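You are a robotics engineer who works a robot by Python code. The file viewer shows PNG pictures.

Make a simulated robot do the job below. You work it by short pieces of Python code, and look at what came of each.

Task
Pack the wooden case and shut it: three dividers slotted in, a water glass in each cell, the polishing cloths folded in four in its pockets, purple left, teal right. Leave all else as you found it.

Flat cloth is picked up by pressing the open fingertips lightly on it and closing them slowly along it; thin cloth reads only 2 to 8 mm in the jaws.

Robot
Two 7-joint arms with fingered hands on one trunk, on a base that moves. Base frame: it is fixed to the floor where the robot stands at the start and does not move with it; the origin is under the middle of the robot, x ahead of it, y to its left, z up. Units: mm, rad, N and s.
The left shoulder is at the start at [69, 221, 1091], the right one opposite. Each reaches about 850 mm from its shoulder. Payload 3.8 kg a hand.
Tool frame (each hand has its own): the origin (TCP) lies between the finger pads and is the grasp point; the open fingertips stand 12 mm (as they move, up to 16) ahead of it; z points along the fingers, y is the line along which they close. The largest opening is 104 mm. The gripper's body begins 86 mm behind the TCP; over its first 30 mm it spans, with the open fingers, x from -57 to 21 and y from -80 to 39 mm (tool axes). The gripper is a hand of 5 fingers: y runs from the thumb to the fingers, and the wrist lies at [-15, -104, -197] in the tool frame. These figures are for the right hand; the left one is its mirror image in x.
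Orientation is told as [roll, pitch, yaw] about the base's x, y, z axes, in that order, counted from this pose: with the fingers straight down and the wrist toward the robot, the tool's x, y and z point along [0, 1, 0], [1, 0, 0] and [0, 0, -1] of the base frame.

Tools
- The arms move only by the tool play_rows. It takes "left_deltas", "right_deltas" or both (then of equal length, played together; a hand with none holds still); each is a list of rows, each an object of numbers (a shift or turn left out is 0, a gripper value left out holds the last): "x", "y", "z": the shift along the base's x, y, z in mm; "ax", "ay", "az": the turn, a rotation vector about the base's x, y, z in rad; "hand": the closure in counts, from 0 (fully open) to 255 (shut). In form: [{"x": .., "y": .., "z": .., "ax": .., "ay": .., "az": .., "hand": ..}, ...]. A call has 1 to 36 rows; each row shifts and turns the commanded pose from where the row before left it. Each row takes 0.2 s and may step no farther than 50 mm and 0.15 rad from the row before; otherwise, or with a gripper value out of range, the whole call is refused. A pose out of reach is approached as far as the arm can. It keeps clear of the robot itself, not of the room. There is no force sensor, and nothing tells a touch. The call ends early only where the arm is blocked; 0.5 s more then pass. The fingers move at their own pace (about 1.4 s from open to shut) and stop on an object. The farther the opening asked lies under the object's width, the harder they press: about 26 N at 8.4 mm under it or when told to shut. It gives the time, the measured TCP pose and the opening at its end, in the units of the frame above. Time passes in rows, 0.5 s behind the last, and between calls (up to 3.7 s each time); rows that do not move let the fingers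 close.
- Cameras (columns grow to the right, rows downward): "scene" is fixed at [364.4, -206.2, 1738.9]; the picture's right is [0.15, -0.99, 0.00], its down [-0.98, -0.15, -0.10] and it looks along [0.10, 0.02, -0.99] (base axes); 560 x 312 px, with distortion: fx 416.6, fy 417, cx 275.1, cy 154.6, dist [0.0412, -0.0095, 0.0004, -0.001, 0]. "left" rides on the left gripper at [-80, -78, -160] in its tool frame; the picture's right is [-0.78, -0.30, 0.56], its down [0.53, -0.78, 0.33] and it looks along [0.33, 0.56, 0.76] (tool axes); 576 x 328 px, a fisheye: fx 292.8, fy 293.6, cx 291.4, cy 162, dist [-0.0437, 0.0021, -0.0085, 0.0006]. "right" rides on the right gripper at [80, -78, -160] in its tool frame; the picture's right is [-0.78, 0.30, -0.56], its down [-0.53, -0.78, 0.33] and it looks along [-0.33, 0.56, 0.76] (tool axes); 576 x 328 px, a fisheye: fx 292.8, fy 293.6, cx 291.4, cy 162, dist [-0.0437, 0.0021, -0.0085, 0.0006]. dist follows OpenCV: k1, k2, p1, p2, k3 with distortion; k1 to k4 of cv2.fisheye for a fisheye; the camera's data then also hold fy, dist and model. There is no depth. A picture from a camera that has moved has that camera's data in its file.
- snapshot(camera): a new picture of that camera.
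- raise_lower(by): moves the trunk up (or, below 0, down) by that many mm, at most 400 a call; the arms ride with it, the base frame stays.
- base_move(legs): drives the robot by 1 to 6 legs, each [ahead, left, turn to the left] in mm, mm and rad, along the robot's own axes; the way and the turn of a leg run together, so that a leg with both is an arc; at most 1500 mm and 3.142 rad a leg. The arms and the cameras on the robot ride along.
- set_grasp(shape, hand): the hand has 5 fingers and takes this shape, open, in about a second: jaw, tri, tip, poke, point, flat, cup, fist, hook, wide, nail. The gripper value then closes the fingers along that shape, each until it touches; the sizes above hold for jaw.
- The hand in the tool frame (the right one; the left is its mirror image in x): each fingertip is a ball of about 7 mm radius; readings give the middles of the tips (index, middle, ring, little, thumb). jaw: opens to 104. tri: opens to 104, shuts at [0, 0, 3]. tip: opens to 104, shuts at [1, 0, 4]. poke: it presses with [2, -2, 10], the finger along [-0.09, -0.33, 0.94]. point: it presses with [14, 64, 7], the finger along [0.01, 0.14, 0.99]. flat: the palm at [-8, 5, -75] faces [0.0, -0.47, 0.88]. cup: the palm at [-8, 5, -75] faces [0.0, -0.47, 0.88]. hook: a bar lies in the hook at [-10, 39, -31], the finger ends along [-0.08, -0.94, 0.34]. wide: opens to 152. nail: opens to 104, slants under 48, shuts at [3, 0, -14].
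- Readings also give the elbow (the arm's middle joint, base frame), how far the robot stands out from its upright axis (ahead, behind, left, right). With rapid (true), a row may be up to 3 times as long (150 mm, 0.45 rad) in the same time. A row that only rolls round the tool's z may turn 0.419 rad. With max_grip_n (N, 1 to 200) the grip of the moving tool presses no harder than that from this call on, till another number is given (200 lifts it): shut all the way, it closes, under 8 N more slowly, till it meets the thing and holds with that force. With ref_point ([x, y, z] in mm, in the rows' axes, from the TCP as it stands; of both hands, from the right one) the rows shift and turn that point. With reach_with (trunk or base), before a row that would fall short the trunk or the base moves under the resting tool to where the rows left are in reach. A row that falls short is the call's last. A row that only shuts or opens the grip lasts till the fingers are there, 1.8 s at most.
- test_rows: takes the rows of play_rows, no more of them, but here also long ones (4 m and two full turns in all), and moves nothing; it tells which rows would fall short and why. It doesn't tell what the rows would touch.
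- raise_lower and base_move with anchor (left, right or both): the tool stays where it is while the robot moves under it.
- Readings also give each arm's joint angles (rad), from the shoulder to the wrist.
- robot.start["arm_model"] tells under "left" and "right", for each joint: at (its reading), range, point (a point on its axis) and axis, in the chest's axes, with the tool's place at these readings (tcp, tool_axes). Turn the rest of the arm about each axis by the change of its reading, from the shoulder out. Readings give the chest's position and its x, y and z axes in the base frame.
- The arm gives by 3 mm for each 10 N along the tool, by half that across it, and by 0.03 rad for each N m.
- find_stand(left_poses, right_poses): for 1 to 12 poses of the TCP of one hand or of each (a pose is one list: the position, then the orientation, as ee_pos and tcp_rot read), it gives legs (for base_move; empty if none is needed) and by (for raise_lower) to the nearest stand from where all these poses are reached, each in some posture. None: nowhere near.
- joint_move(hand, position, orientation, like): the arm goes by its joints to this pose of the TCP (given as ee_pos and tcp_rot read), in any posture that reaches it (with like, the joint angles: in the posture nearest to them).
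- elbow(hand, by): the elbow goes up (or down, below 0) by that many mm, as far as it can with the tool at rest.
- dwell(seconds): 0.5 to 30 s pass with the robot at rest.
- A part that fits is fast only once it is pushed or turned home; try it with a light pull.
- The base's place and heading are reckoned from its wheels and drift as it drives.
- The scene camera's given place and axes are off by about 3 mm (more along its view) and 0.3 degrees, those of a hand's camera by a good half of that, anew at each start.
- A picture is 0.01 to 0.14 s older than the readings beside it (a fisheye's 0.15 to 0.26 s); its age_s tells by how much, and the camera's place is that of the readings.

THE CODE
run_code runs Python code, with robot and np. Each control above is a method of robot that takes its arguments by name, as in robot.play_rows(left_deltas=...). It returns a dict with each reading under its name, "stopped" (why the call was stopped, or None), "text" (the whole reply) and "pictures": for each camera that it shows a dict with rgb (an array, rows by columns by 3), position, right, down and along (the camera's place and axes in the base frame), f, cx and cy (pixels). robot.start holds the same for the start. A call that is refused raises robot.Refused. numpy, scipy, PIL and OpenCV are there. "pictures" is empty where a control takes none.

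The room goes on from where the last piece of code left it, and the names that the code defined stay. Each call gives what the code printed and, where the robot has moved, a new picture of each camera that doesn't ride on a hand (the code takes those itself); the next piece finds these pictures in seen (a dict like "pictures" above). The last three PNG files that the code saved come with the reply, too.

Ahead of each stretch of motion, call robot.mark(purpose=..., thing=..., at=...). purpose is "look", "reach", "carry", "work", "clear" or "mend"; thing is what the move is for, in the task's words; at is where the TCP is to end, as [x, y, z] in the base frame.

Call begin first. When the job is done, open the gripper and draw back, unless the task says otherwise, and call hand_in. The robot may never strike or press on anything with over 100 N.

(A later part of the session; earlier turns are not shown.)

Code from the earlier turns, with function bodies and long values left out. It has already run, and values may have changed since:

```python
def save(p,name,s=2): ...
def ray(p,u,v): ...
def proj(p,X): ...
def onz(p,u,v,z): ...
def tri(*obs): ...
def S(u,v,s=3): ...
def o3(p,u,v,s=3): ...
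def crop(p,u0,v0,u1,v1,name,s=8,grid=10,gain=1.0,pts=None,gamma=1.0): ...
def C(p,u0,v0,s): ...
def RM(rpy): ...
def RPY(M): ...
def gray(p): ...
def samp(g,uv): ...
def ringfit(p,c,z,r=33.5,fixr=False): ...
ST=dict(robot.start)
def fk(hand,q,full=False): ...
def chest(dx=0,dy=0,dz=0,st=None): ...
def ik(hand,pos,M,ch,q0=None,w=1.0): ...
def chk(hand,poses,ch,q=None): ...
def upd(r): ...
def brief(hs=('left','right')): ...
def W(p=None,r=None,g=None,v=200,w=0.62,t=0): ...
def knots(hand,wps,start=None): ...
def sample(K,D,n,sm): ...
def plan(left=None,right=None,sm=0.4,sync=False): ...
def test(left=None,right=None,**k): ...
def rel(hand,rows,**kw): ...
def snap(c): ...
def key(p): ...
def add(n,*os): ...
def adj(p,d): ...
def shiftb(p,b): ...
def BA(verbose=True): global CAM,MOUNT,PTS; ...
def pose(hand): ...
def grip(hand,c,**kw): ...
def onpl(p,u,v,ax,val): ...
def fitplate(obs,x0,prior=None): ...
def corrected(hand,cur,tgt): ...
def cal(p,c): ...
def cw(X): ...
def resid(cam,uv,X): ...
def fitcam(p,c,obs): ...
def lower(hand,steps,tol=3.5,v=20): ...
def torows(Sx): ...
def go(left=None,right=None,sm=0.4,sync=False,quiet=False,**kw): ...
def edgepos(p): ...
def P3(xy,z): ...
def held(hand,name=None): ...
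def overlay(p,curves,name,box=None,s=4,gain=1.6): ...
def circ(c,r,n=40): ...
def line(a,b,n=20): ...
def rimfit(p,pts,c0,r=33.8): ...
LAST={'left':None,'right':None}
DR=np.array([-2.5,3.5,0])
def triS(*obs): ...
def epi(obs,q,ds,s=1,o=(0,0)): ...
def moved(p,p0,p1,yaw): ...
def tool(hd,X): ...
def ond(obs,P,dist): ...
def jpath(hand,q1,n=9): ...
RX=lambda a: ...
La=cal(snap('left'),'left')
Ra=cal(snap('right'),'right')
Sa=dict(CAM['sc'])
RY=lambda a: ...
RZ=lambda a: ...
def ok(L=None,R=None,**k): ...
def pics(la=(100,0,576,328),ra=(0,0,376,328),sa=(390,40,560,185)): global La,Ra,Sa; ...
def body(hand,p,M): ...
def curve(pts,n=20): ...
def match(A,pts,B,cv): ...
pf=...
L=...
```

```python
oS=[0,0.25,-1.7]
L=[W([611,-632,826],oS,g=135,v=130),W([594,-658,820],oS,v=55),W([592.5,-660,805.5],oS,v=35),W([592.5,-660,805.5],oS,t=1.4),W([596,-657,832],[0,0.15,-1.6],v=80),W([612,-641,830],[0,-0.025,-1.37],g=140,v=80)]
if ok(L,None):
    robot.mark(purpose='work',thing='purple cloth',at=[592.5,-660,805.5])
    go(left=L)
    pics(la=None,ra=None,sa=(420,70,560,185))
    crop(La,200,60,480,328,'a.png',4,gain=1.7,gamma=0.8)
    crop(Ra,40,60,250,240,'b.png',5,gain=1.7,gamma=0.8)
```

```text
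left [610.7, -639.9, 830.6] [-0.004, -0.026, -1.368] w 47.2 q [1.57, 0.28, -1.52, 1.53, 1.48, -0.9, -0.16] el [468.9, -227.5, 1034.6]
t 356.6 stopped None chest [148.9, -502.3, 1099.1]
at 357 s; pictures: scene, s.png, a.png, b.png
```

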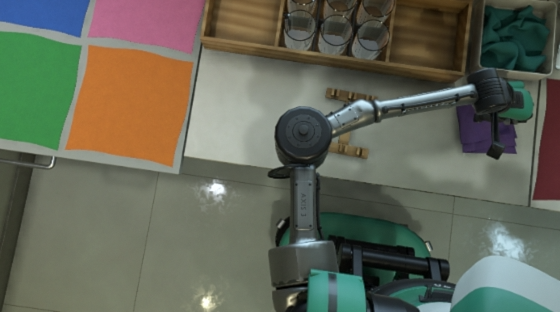

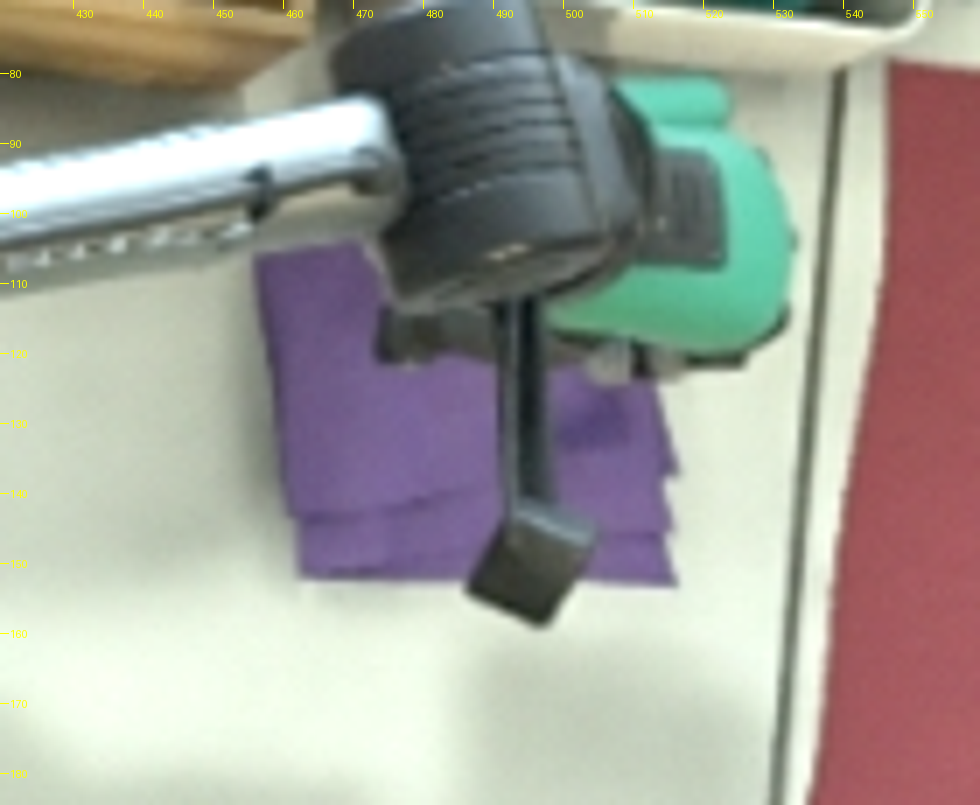

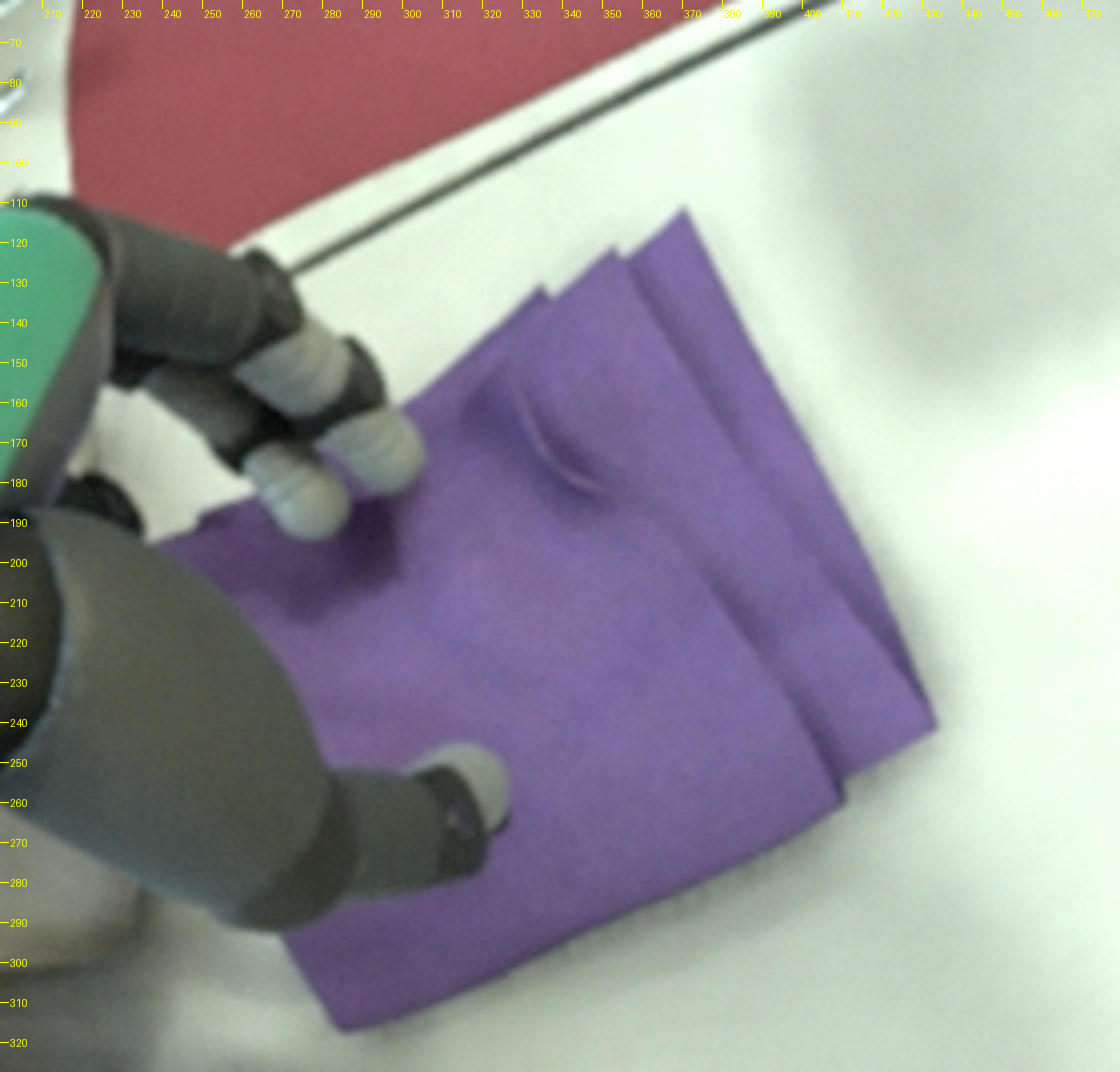

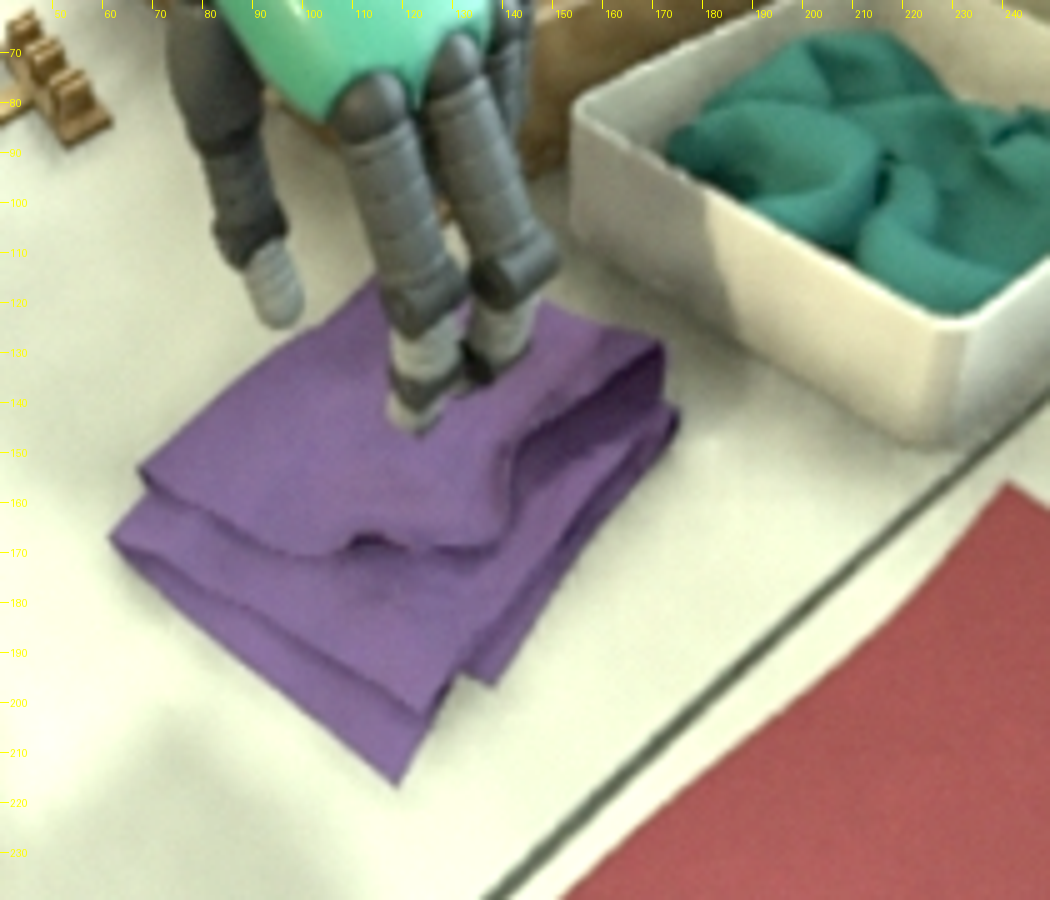

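```python
oL=[0,-0.025,-1.37]
robot.mark(purpose='reach',thing='purple cloth',at=[613,-643,794])
go(left=[W([613,-643,808],oL,v=80),W([613,-643,793.5],oL,v=35)],max_grip_n=15)
z=ST['left_ee_pos'][2]
if z<795.6:
    go(left=[W([613,-643,793.5-(796.3-z)-0.5],oL,v=20)],max_grip_n=15)
rows=[{'hand':c} for c in (154,168,182,196,210,224,238,255)]+[{},{}]
rel('left',rows,max_grip_n=15)
print(ST['left_fingertips'])
pics(la=None,ra=None,sa=(420,70,560,185))
crop(La,200,60,480,328,'a.png',4,gain=1.7,gamma=0.8)
crop(Ra,40,60,250,240,'b.png',5,gain=1.7,gamma=0.8)
```

```text
left [611.7, -643.1, 793.9] [-0.004, -0.024, -1.368] w 47.2 q [1.52, 0.26, -1.54, 1.48, 1.44, -0.85, -0.19] el [467.0, -237.1, 1016.4]
t 358.0 stopped None chest [149.0, -502.3, 1099.1]
left [612.3, -643.7, 793.9] [-0.002, -0.018, -1.367] w 46.0 q [1.53, 0.25, -1.56, 1.48, 1.45, -0.84, -0.19] el [467.5, -233.9, 1021.1]
t 359.0 stopped None chest [148.4, -502.2, 1098.8]
left [613.5, -643.8, 794.9] [-0.001, -0.025, -1.366] w 13.5 q [1.53, 0.26, -1.56, 1.48, 1.45, -0.84, -0.19] el [467.0, -238.4, 1016.6]
t 361.8 stopped None chest [148.6, -502.1, 1098.8]
[[-8.7, 12.6, 3.3], [8.6, 11.9, 2.0], [24.5, -5.3, -64.7], [37.6, -5.3, -69.8], [-1.0, -6.8, 0.8]]
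at 362 s; pictures: scene, s.png, a.png, b.png
```

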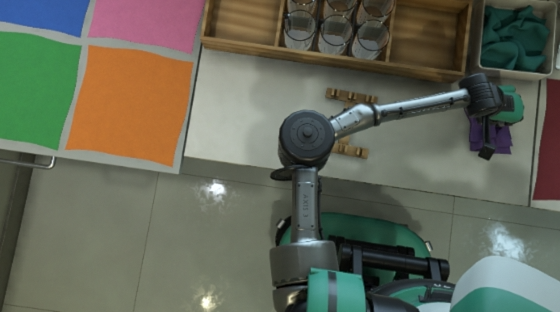

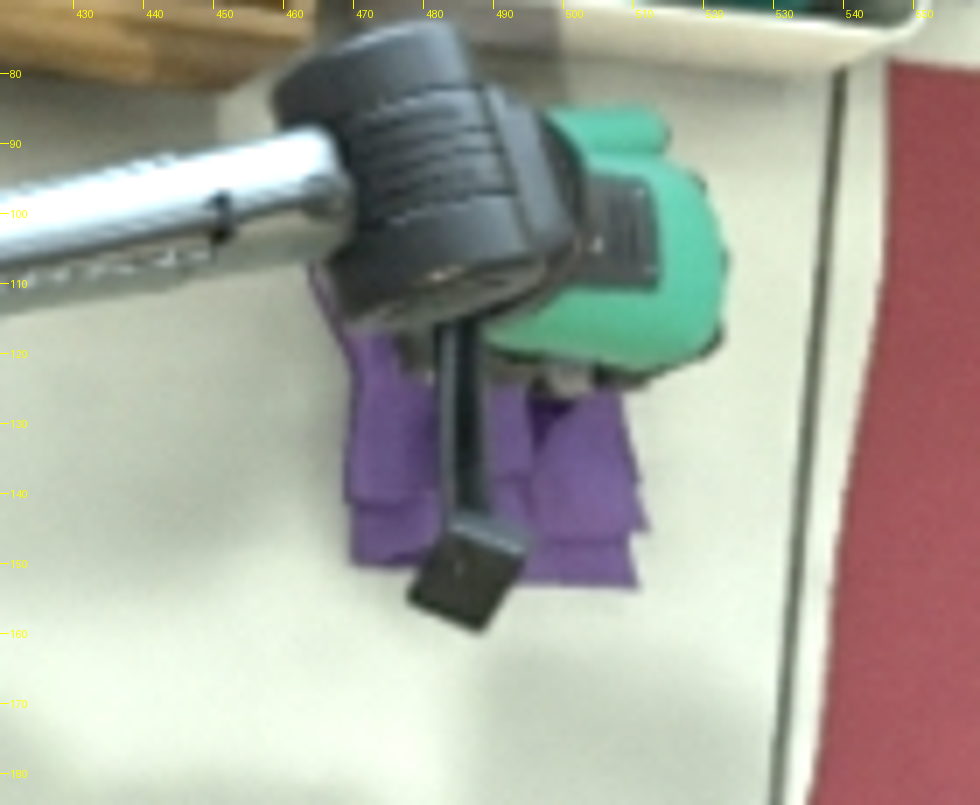

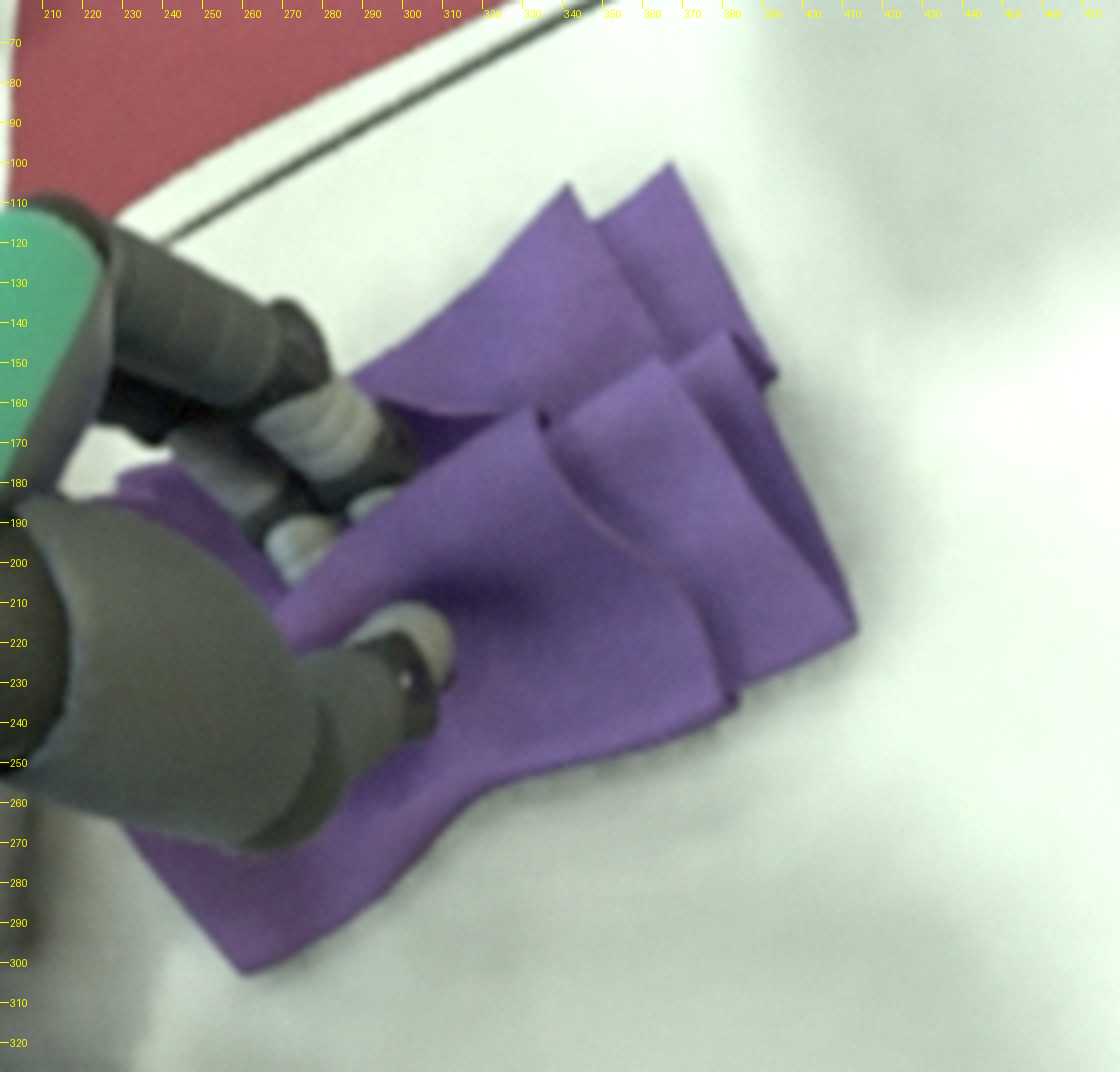

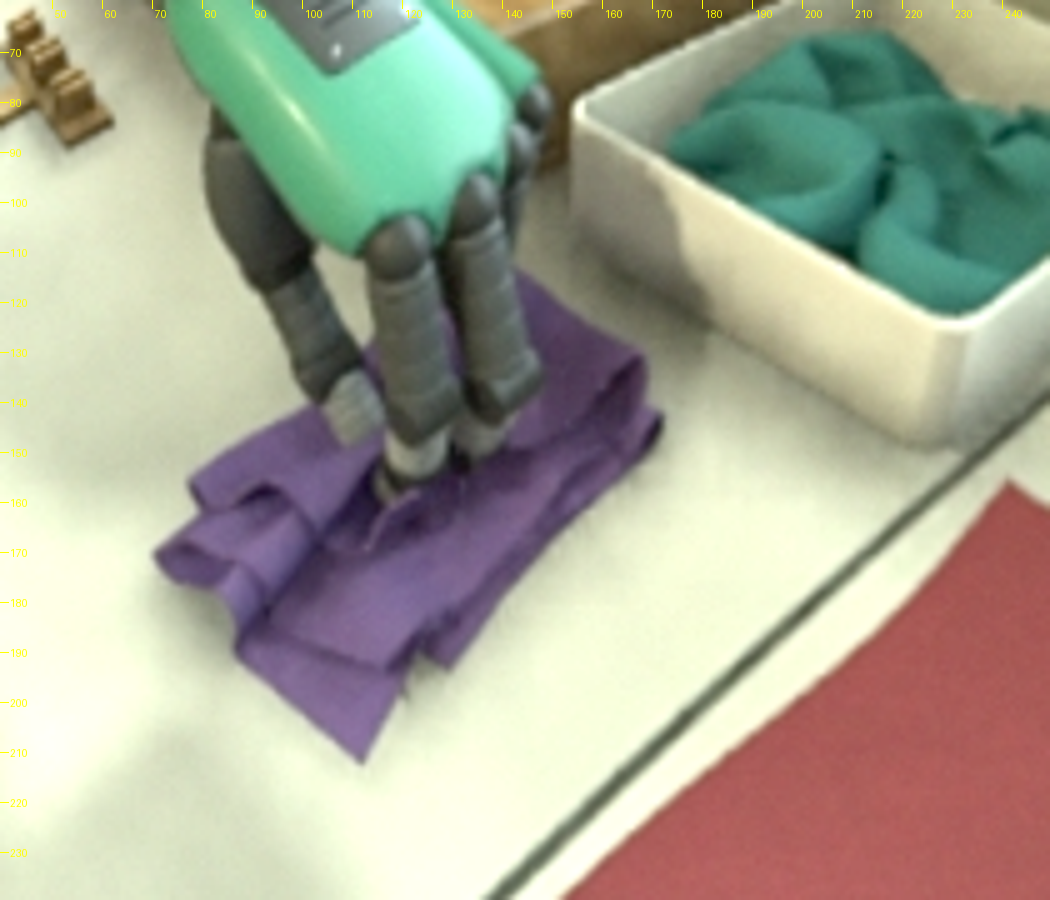

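```python
LAST['left']=None
L1=[W([613,-640,870],[0,-0.025,-1.37],v=110)]
L2=[W([625,-450,925],[0,-0.025,-0.9],v=260),W([665,-170,935],[0,-0.025,-0.25],v=260),W([770,-62,915],[0,-0.025,0],v=180)]
if ok(L1+L2,None):
    robot.mark(purpose='carry',thing='purple cloth',at=[772,-60,805])
    go(left=L1+L2)
    pics(la=None,ra=None,sa=None)
    crop(La,130,30,500,328,'a.png',3,gain=1.7,gamma=0.8)
    crop(Sa,170,0,330,110,'s.png',7,gain=1.7,gamma=0.8)
```

```text
Traceback (most recent call last):
  File "code170", line 6, in <module>
    go(left=L1+L2)
    ~~^^^^^^^^^^^^
  File "code51", line 14, in go
    r=upd(robot.play_rows(**{hd+'_deltas':v[i:i+36] for hd,v in rows.items()},**kw))
          ~~~~~~~~~~~~~~~^^^^^^^^^^^^^^^^^^^^^^^^^^^^^^^^^^^^^^^^^^^^^^^^^^^^^^^^^^
Refused: row 7 steps farther than a row can; nothing moved
at 362 s; pictures: scene
```

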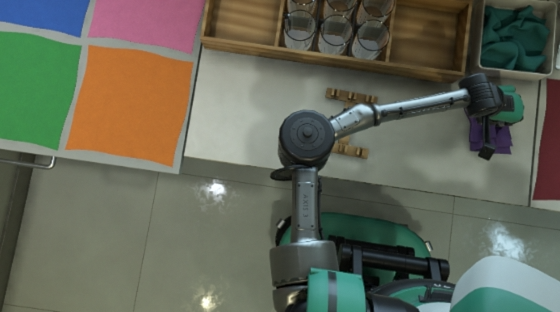

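```python
L2=[W([625,-450,925],[0,-0.025,-0.9],v=235),W([665,-170,935],[0,-0.025,-0.25],v=235),W([770,-62,915],[0,-0.025,0],v=180)]
robot.mark(purpose='carry',thing='purple cloth',at=[772,-60,805])
go(left=L1+L2)
pics(la=None,ra=None,sa=None)
crop(La,130,30,500,328,'a.png',3,gain=1.7,gamma=0.8)
crop(Sa,170,0,330,110,'s.png',7,gain=1.7,gamma=0.8)
crop(Ra,0,0,200,150,'b.png',5,gain=1.7,gamma=0.8)
```

```text
left [770.2, -59.4, 911.9] [0.003, -0.022, -0.003] w 10.8 q [1.71, 1.14, -1.41, 1.29, 1.41, -0.99, 0.17] el [336.1, -25.7, 1082.8]
t 366.5 stopped None chest [149.1, -502.2, 1098.8]
at 367 s; pictures: scene, a.png, s.png, b.png
```

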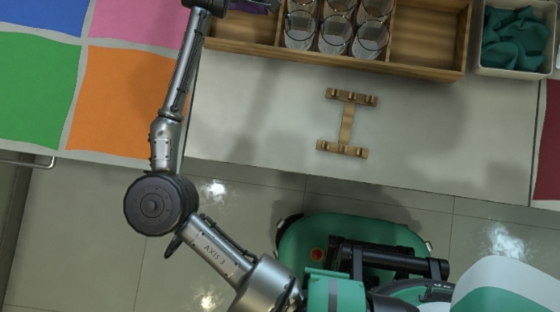

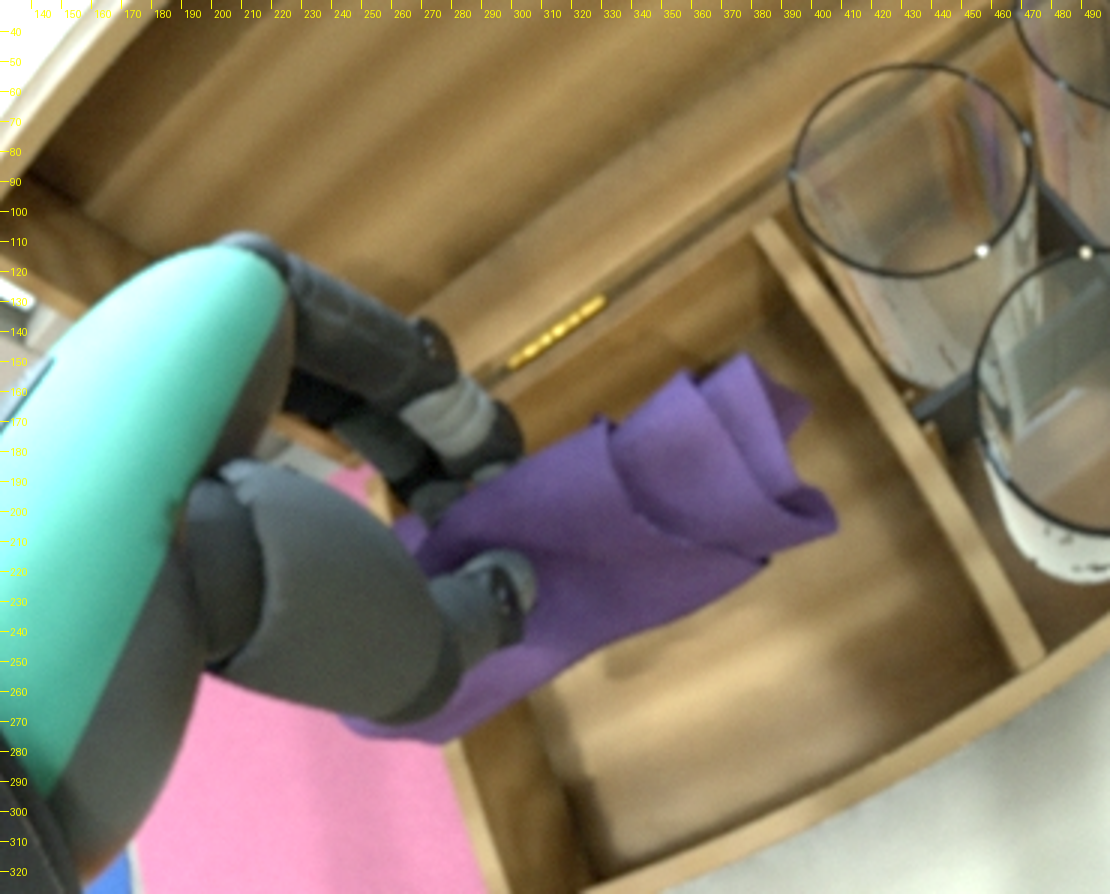

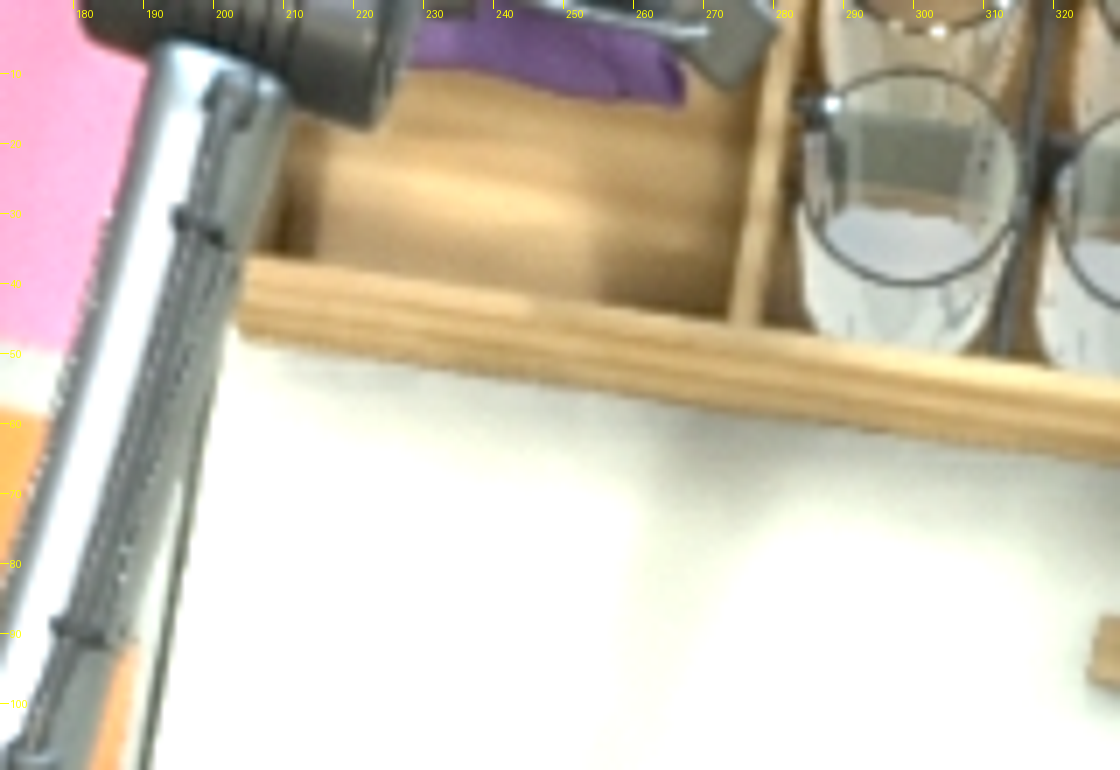

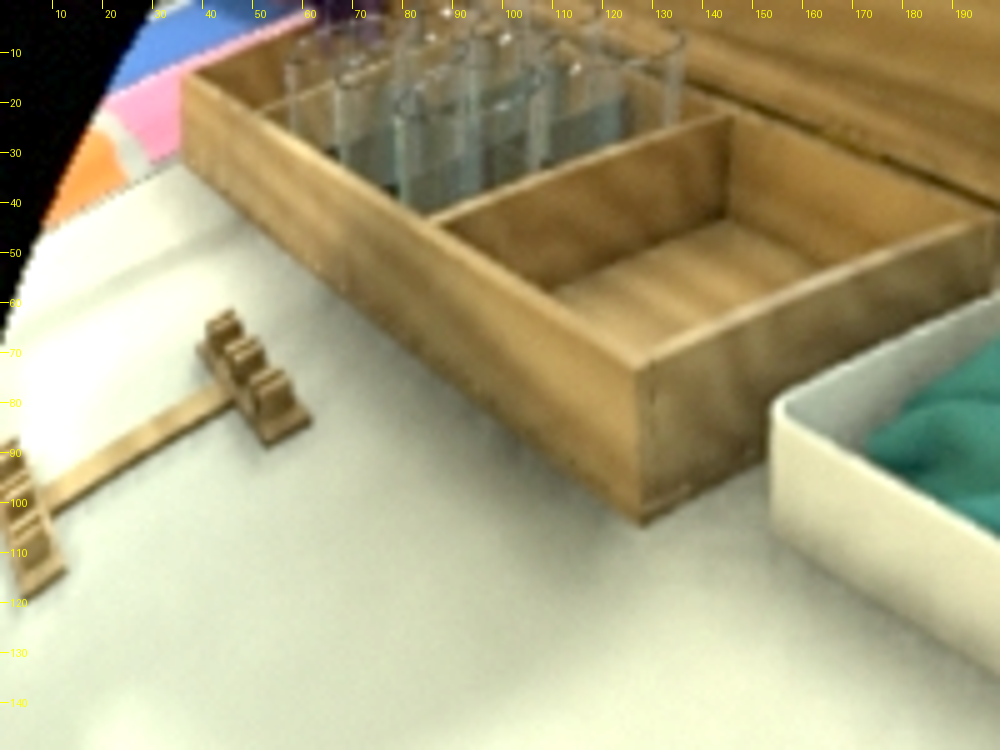

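```python
for p in [(380,108),(470,254),(345,322),(278,278),(253,192)]: print(p,onz(La,*p,838.5).round(1))
print(triS((La,408,205),(Sa,267.5,14.5)))
print(triS((La,386,217),(Sa,260,14)))
for p in [(377,148),(400,165),(277,277)]: print(p,onz(La,*p,900).round(0),onz(La,*p,870).round(0))
```

```text
(380, 108) [ 855.1 -143.4  838.5]
(470, 254) [ 697.5 -146.5  838.5]
(345, 322) [693.1 -31.2 838.5]
(278, 278) [756.5  19.9 838.5]
(253, 192) [858.8  20.6 838.5]
(array([ 743.6, -123.6,  889.4]), [0.7, 0.7])
(array([ 749.5, -105.1,  873.1]), [0.0, 0.0])
(377, 148) [ 785. -126.  900.] [ 802. -123.  870.]
(400, 165) [ 766. -133.  900.] [ 779. -132.  870.]
(277, 277) [739. -22. 900.] [748.  -1. 870.]
at 367 s; pictures: none, as the robot has not moved
```

```python
L=[W([808,-59,868],[0,-0.3,0],v=110),W([801,-59,843],[0,-0.28,0],v=80),W([783,-59,822],[0,-0.15,0],v=70),W([770,-59,806],[0,-0.025,0],v=55)]
if ok(L,None):
    go(left=L)
    pics(la=None,ra=None,sa=None); L0=La
    crop(La,130,30,500,328,'b.png',3,gain=1.7,gamma=0.8)
    print(ST['left_fingertips'])
```

```text
left [768.7, -60.0, 806.8] [0.008, -0.036, -0.007] w 10.9 q [1.53, 1.12, -1.49, 1.26, 1.39, -0.73, 0.19] el [333.1, -29.7, 1057.2]
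t 369.4 stopped None chest [147.9, -504.8, 1099.3]
[[-8.0, 10.2, 2.8], [8.6, 11.9, 2.0], [24.9, -5.5, -66.4], [37.6, -5.3, -69.8], [1.4, -6.1, 0.8]]
at 369 s; pictures: scene, b.png
```

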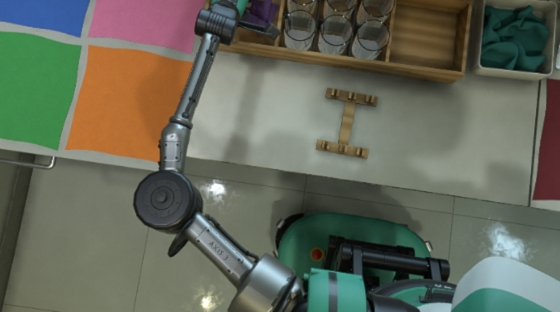

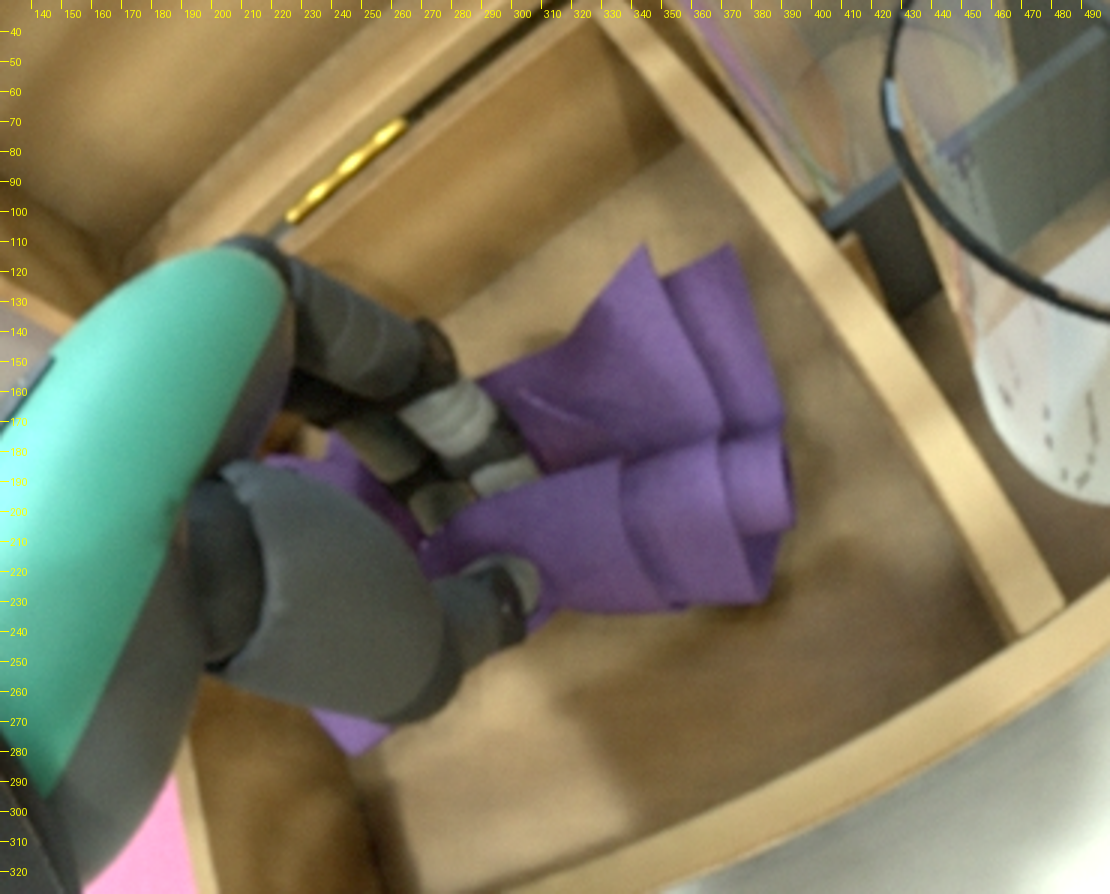

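```python
for p in [(305,240),(330,233),(358,233),(384,230),(394,205),(248,281),(345,111),(373,111),(240,174)]: print(p,onz(La,*p,790).round(0),onz(La,*p,800).round(0))
pics(la=None,ra=None,sa=None)
crop(La,220,150,420,300,'a.png',6,gain=2.0,gamma=0.8)
crop(Sa,210,0,300,60,'s.png',12,gain=2.0,gamma=0.8)
```

```text
(305, 240) [756. -51. 790.] [752. -56. 800.]
(330, 233) [752. -71. 790.] [748. -75. 800.]
(358, 233) [742. -88. 790.] [739. -91. 800.]
(384, 230) [ 735. -105.  790.] [ 732. -107.  800.]
(394, 205) [ 746. -117.  790.] [ 743. -119.  800.]
(248, 281) [748.   9. 790.] [744.   0. 800.]
(345, 111) [ 830. -119.  790.] [ 822. -121.  800.]
(373, 111) [ 815. -137.  790.] [ 807. -138.  800.]
(240, 174) [843. -10. 790.] [833. -18. 800.]
at 369 s; pictures: a.png, s.png
```

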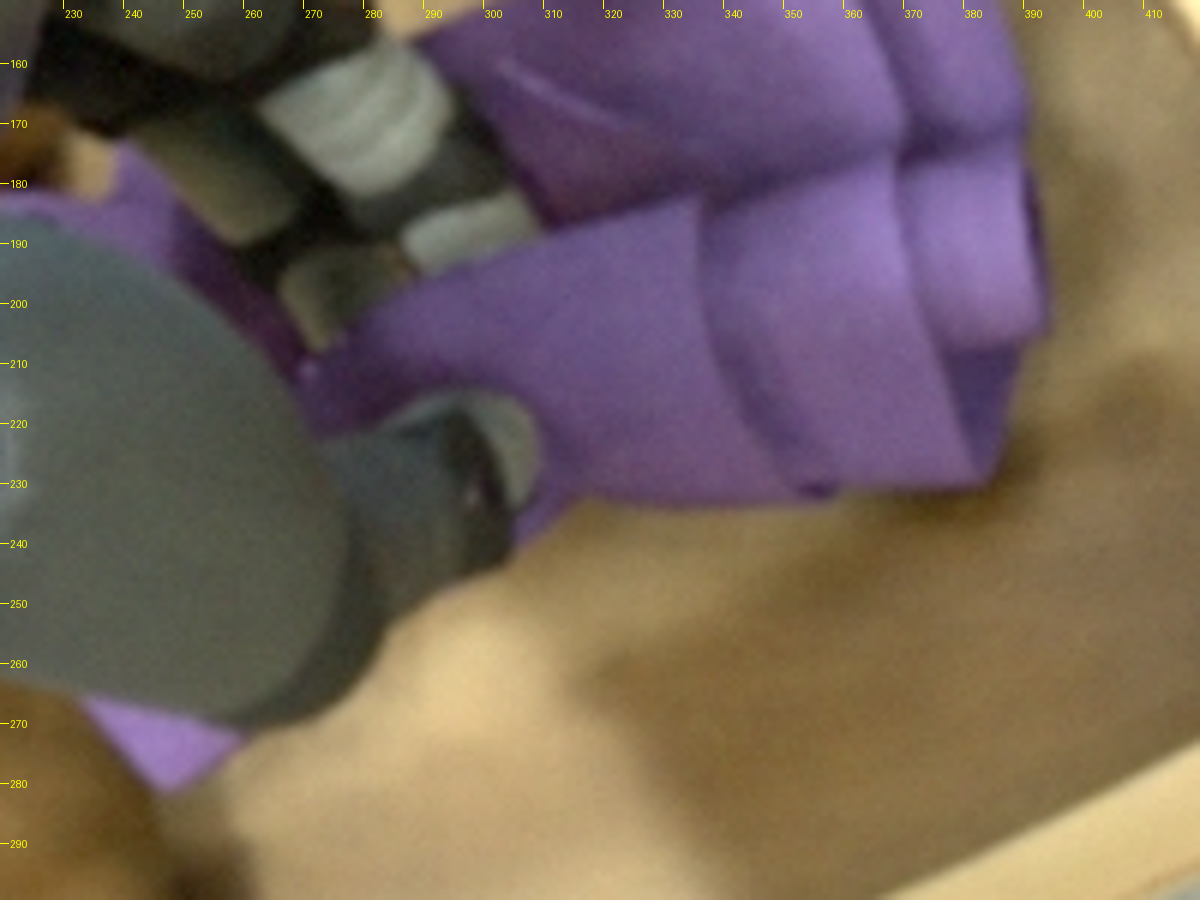

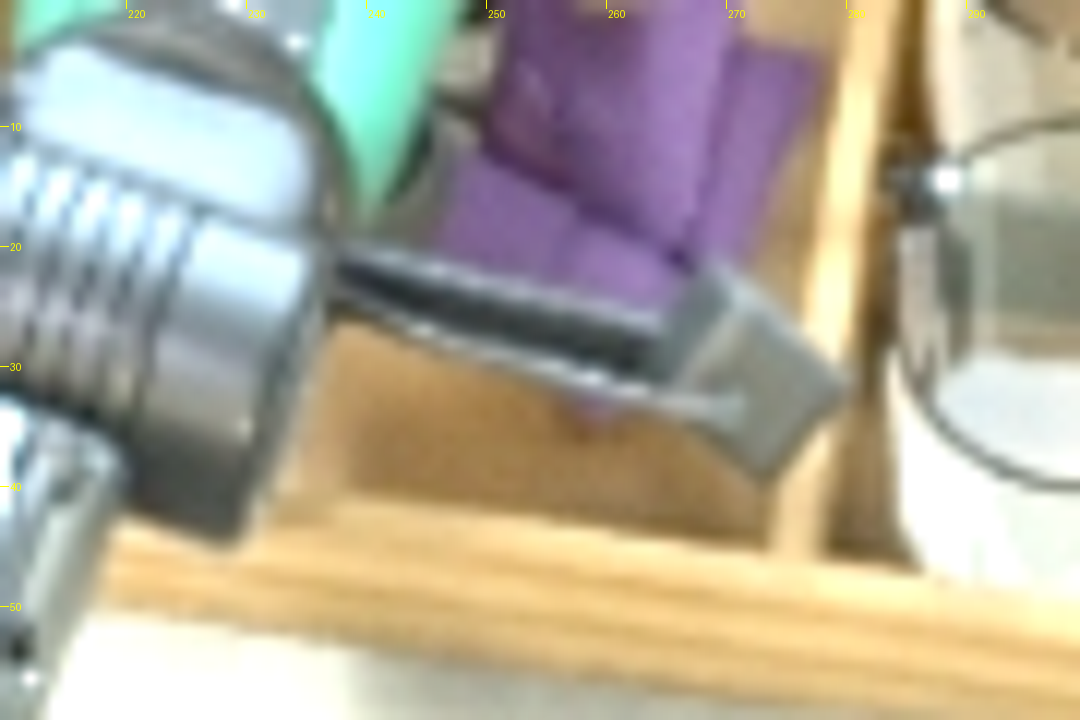

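```python
oL=[0,-0.025,0]
L=[W([769,-59,804],oL,g=222,t=0.5),W([764,-59,804],oL,g=118,t=1.7),W([764,-59,835],oL,g=112,v=70),W([745,-62,905],oL,g=112,v=140)]
robot.mark(purpose='clear',thing='purple cloth',at=[745,-62,905])
go(left=L)
pics(la=None,ra=None,sa=None)
crop(La,200,60,480,328,'a.png',4,gain=1.9,gamma=0.8)
crop(Sa,200,0,300,60,'s.png',10,gain=2.0,gamma=0.8)
```

```text
left [745.1, -61.9, 900.2] [-0.004, -0.018, 0.001] w 58.2 q [1.64, 1.24, -1.38, 1.43, 1.38, -0.97, 0.23] el [311.0, -16.5, 1082.7]
t 374.0 stopped None chest [148.6, -503.0, 1098.8]
at 374 s; pictures: scene, a.png, s.png
```

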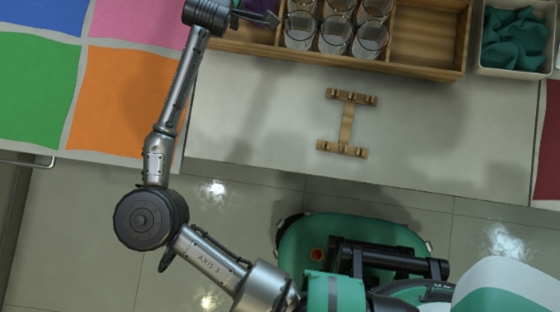

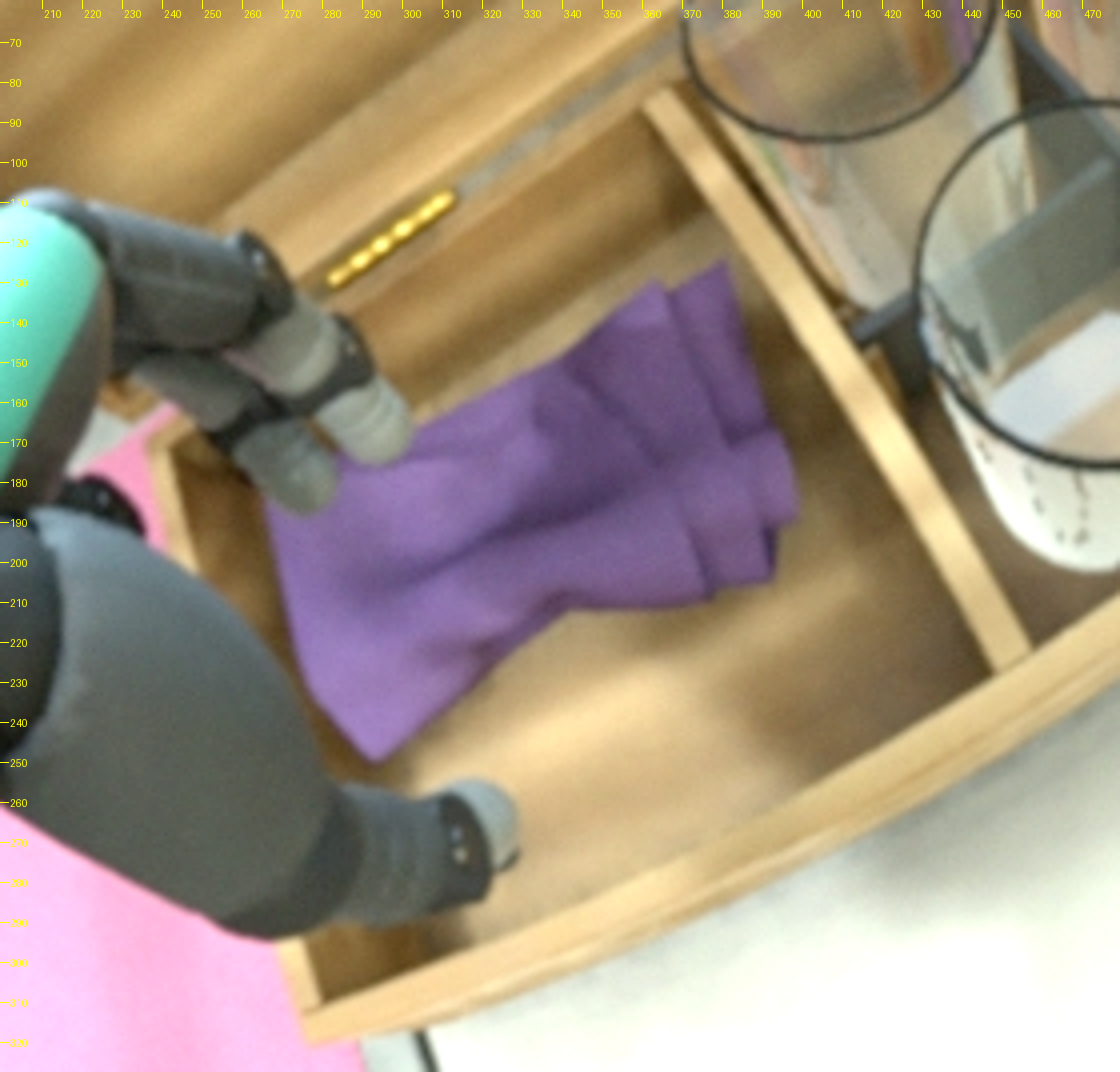

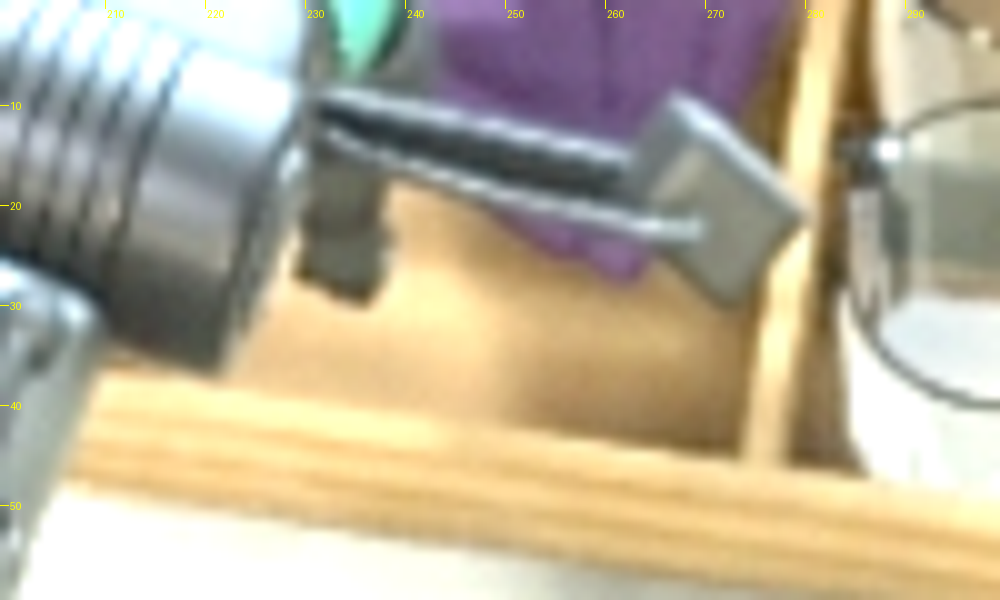

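```python
crop(La,255,110,410,260,'a.png',8,gain=2.0,gamma=0.9)
for p in [(294,250),(320,226),(339,211),(360,212),(377,209),(393,203),(399,188),(394,168),(381,125),(364,130),(340,148),(303,166),(266,186),(276,228),(355,182),(300,203)]: print(p,onz(La,*p,790).round(0),onz(La,*p,805).round(0))
print(triS((La,393,203),(Sa,262,28)))
print(triS((La,377,209),(Sa,255,26)))
# same features in the previous left picture
L1p=La
```

```text
(294, 250) [763.   9. 790.] [758.   1. 805.]
(320, 226) [774. -30. 790.] [767. -36. 805.]
(339, 211) [778. -55. 790.] [771. -60. 805.]
(360, 212) [765. -75. 790.] [759. -79. 805.]
(377, 209) [759. -92. 790.] [753. -95. 805.]
(393, 203) [ 755. -109.  790.] [ 750. -111.  805.]
(399, 188) [ 765. -121.  790.] [ 760. -122.  805.]
(394, 168) [ 786. -126.  790.] [ 779. -127.  805.]
(381, 125) [ 837. -138.  790.] [ 827. -138.  805.]
(364, 130) [ 844. -119.  790.] [ 834. -120.  805.]
(340, 148) [842. -86. 790.] [832. -89. 805.]
(303, 166) [850. -37. 790.] [839. -42. 805.]
(266, 186) [855.  19. 790.] [845.  10. 805.]
(276, 228) [798.  23. 790.] [790.  14. 805.]
(355, 182) [796. -84. 790.] [789. -87. 805.]
(300, 203) [810. -17. 790.] [802. -24. 805.]
(array([ 770.1, -102.4,  748.2]), [1.4, 1.4])
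(array([778.2, -81.7, 735. ]), [0.3, 0.3])
at 374 s; pictures: a.png
```

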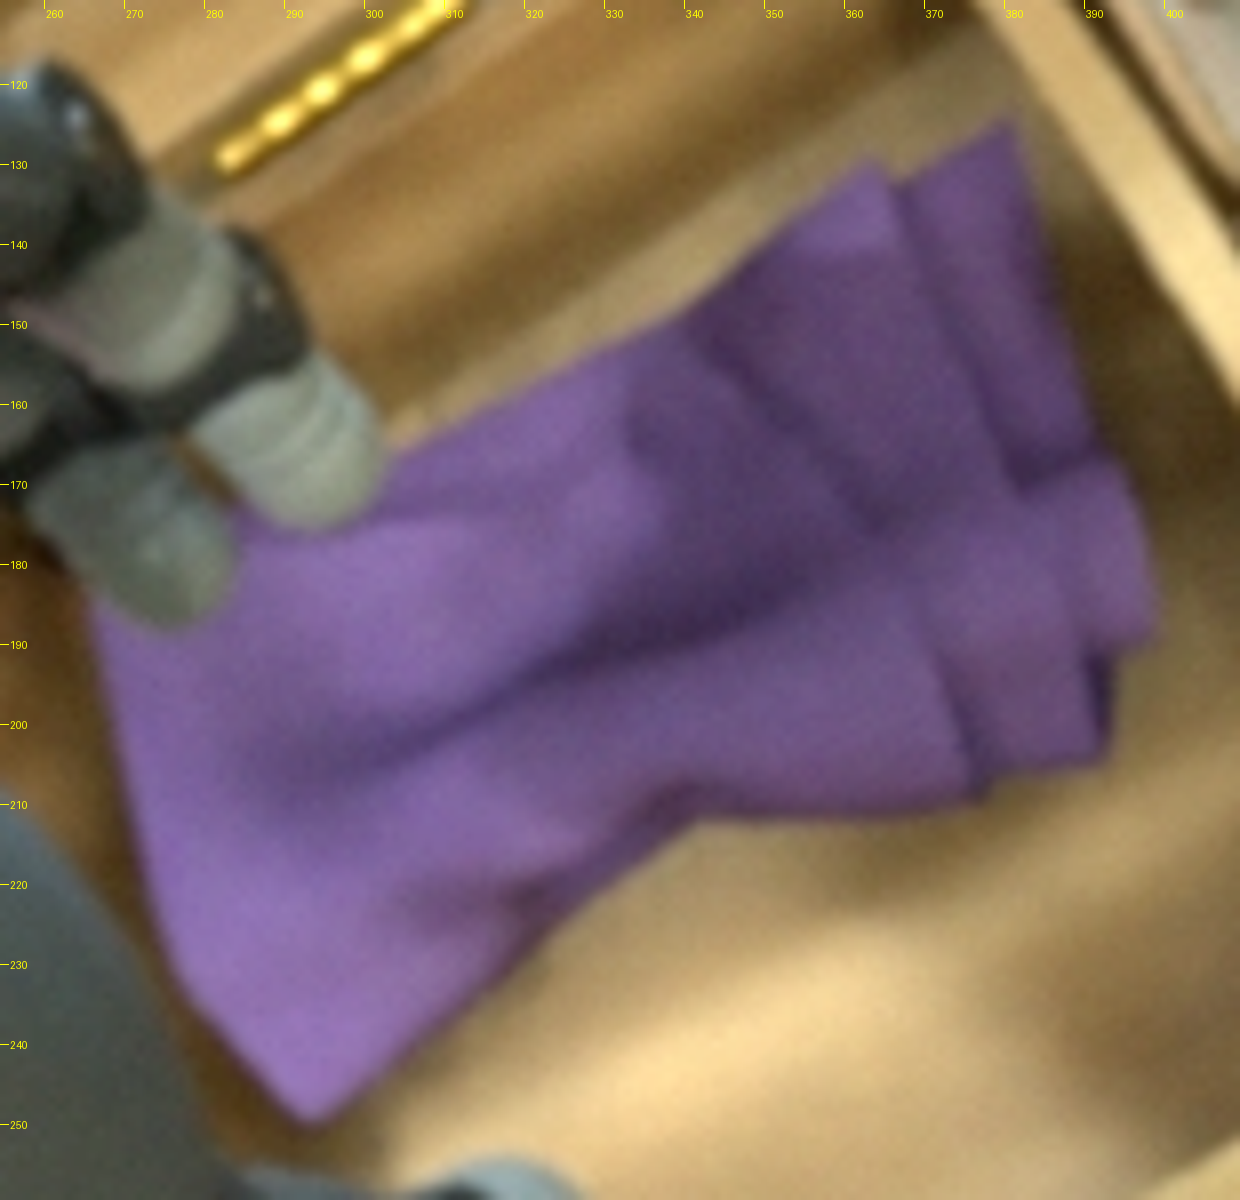

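```python
oL=[0,-0.025,0]
robot.mark(purpose='mend',thing='purple cloth',at=[798,-80,803])
go(left=[W([798,-80,850],oL,g=155,v=130),W([798,-80,803],oL,g=155,v=55)])
pics(la=None,ra=None,sa=None)
crop(La,200,60,480,328,'a.png',4,gain=1.9,gamma=0.8)
print(ST['left_fingertips'])
```

```text
left [796.6, -79.1, 802.1] [0.004, -0.024, -0.001] w 40.9 q [1.52, 1.0, -1.45, 1.13, 1.37, -0.76, 0.18] el [363.5, -51.5, 1049.2]
t 376.2 stopped None chest [148.5, -502.3, 1100.5]
[[-8.7, 27.2, 4.3], [8.5, 26.7, 4.7], [24.5, -7.2, -55.7], [37.2, -8.5, -61.8], [-0.2, -28.0, 2.8]]
at 376 s; pictures: scene, a.png
```

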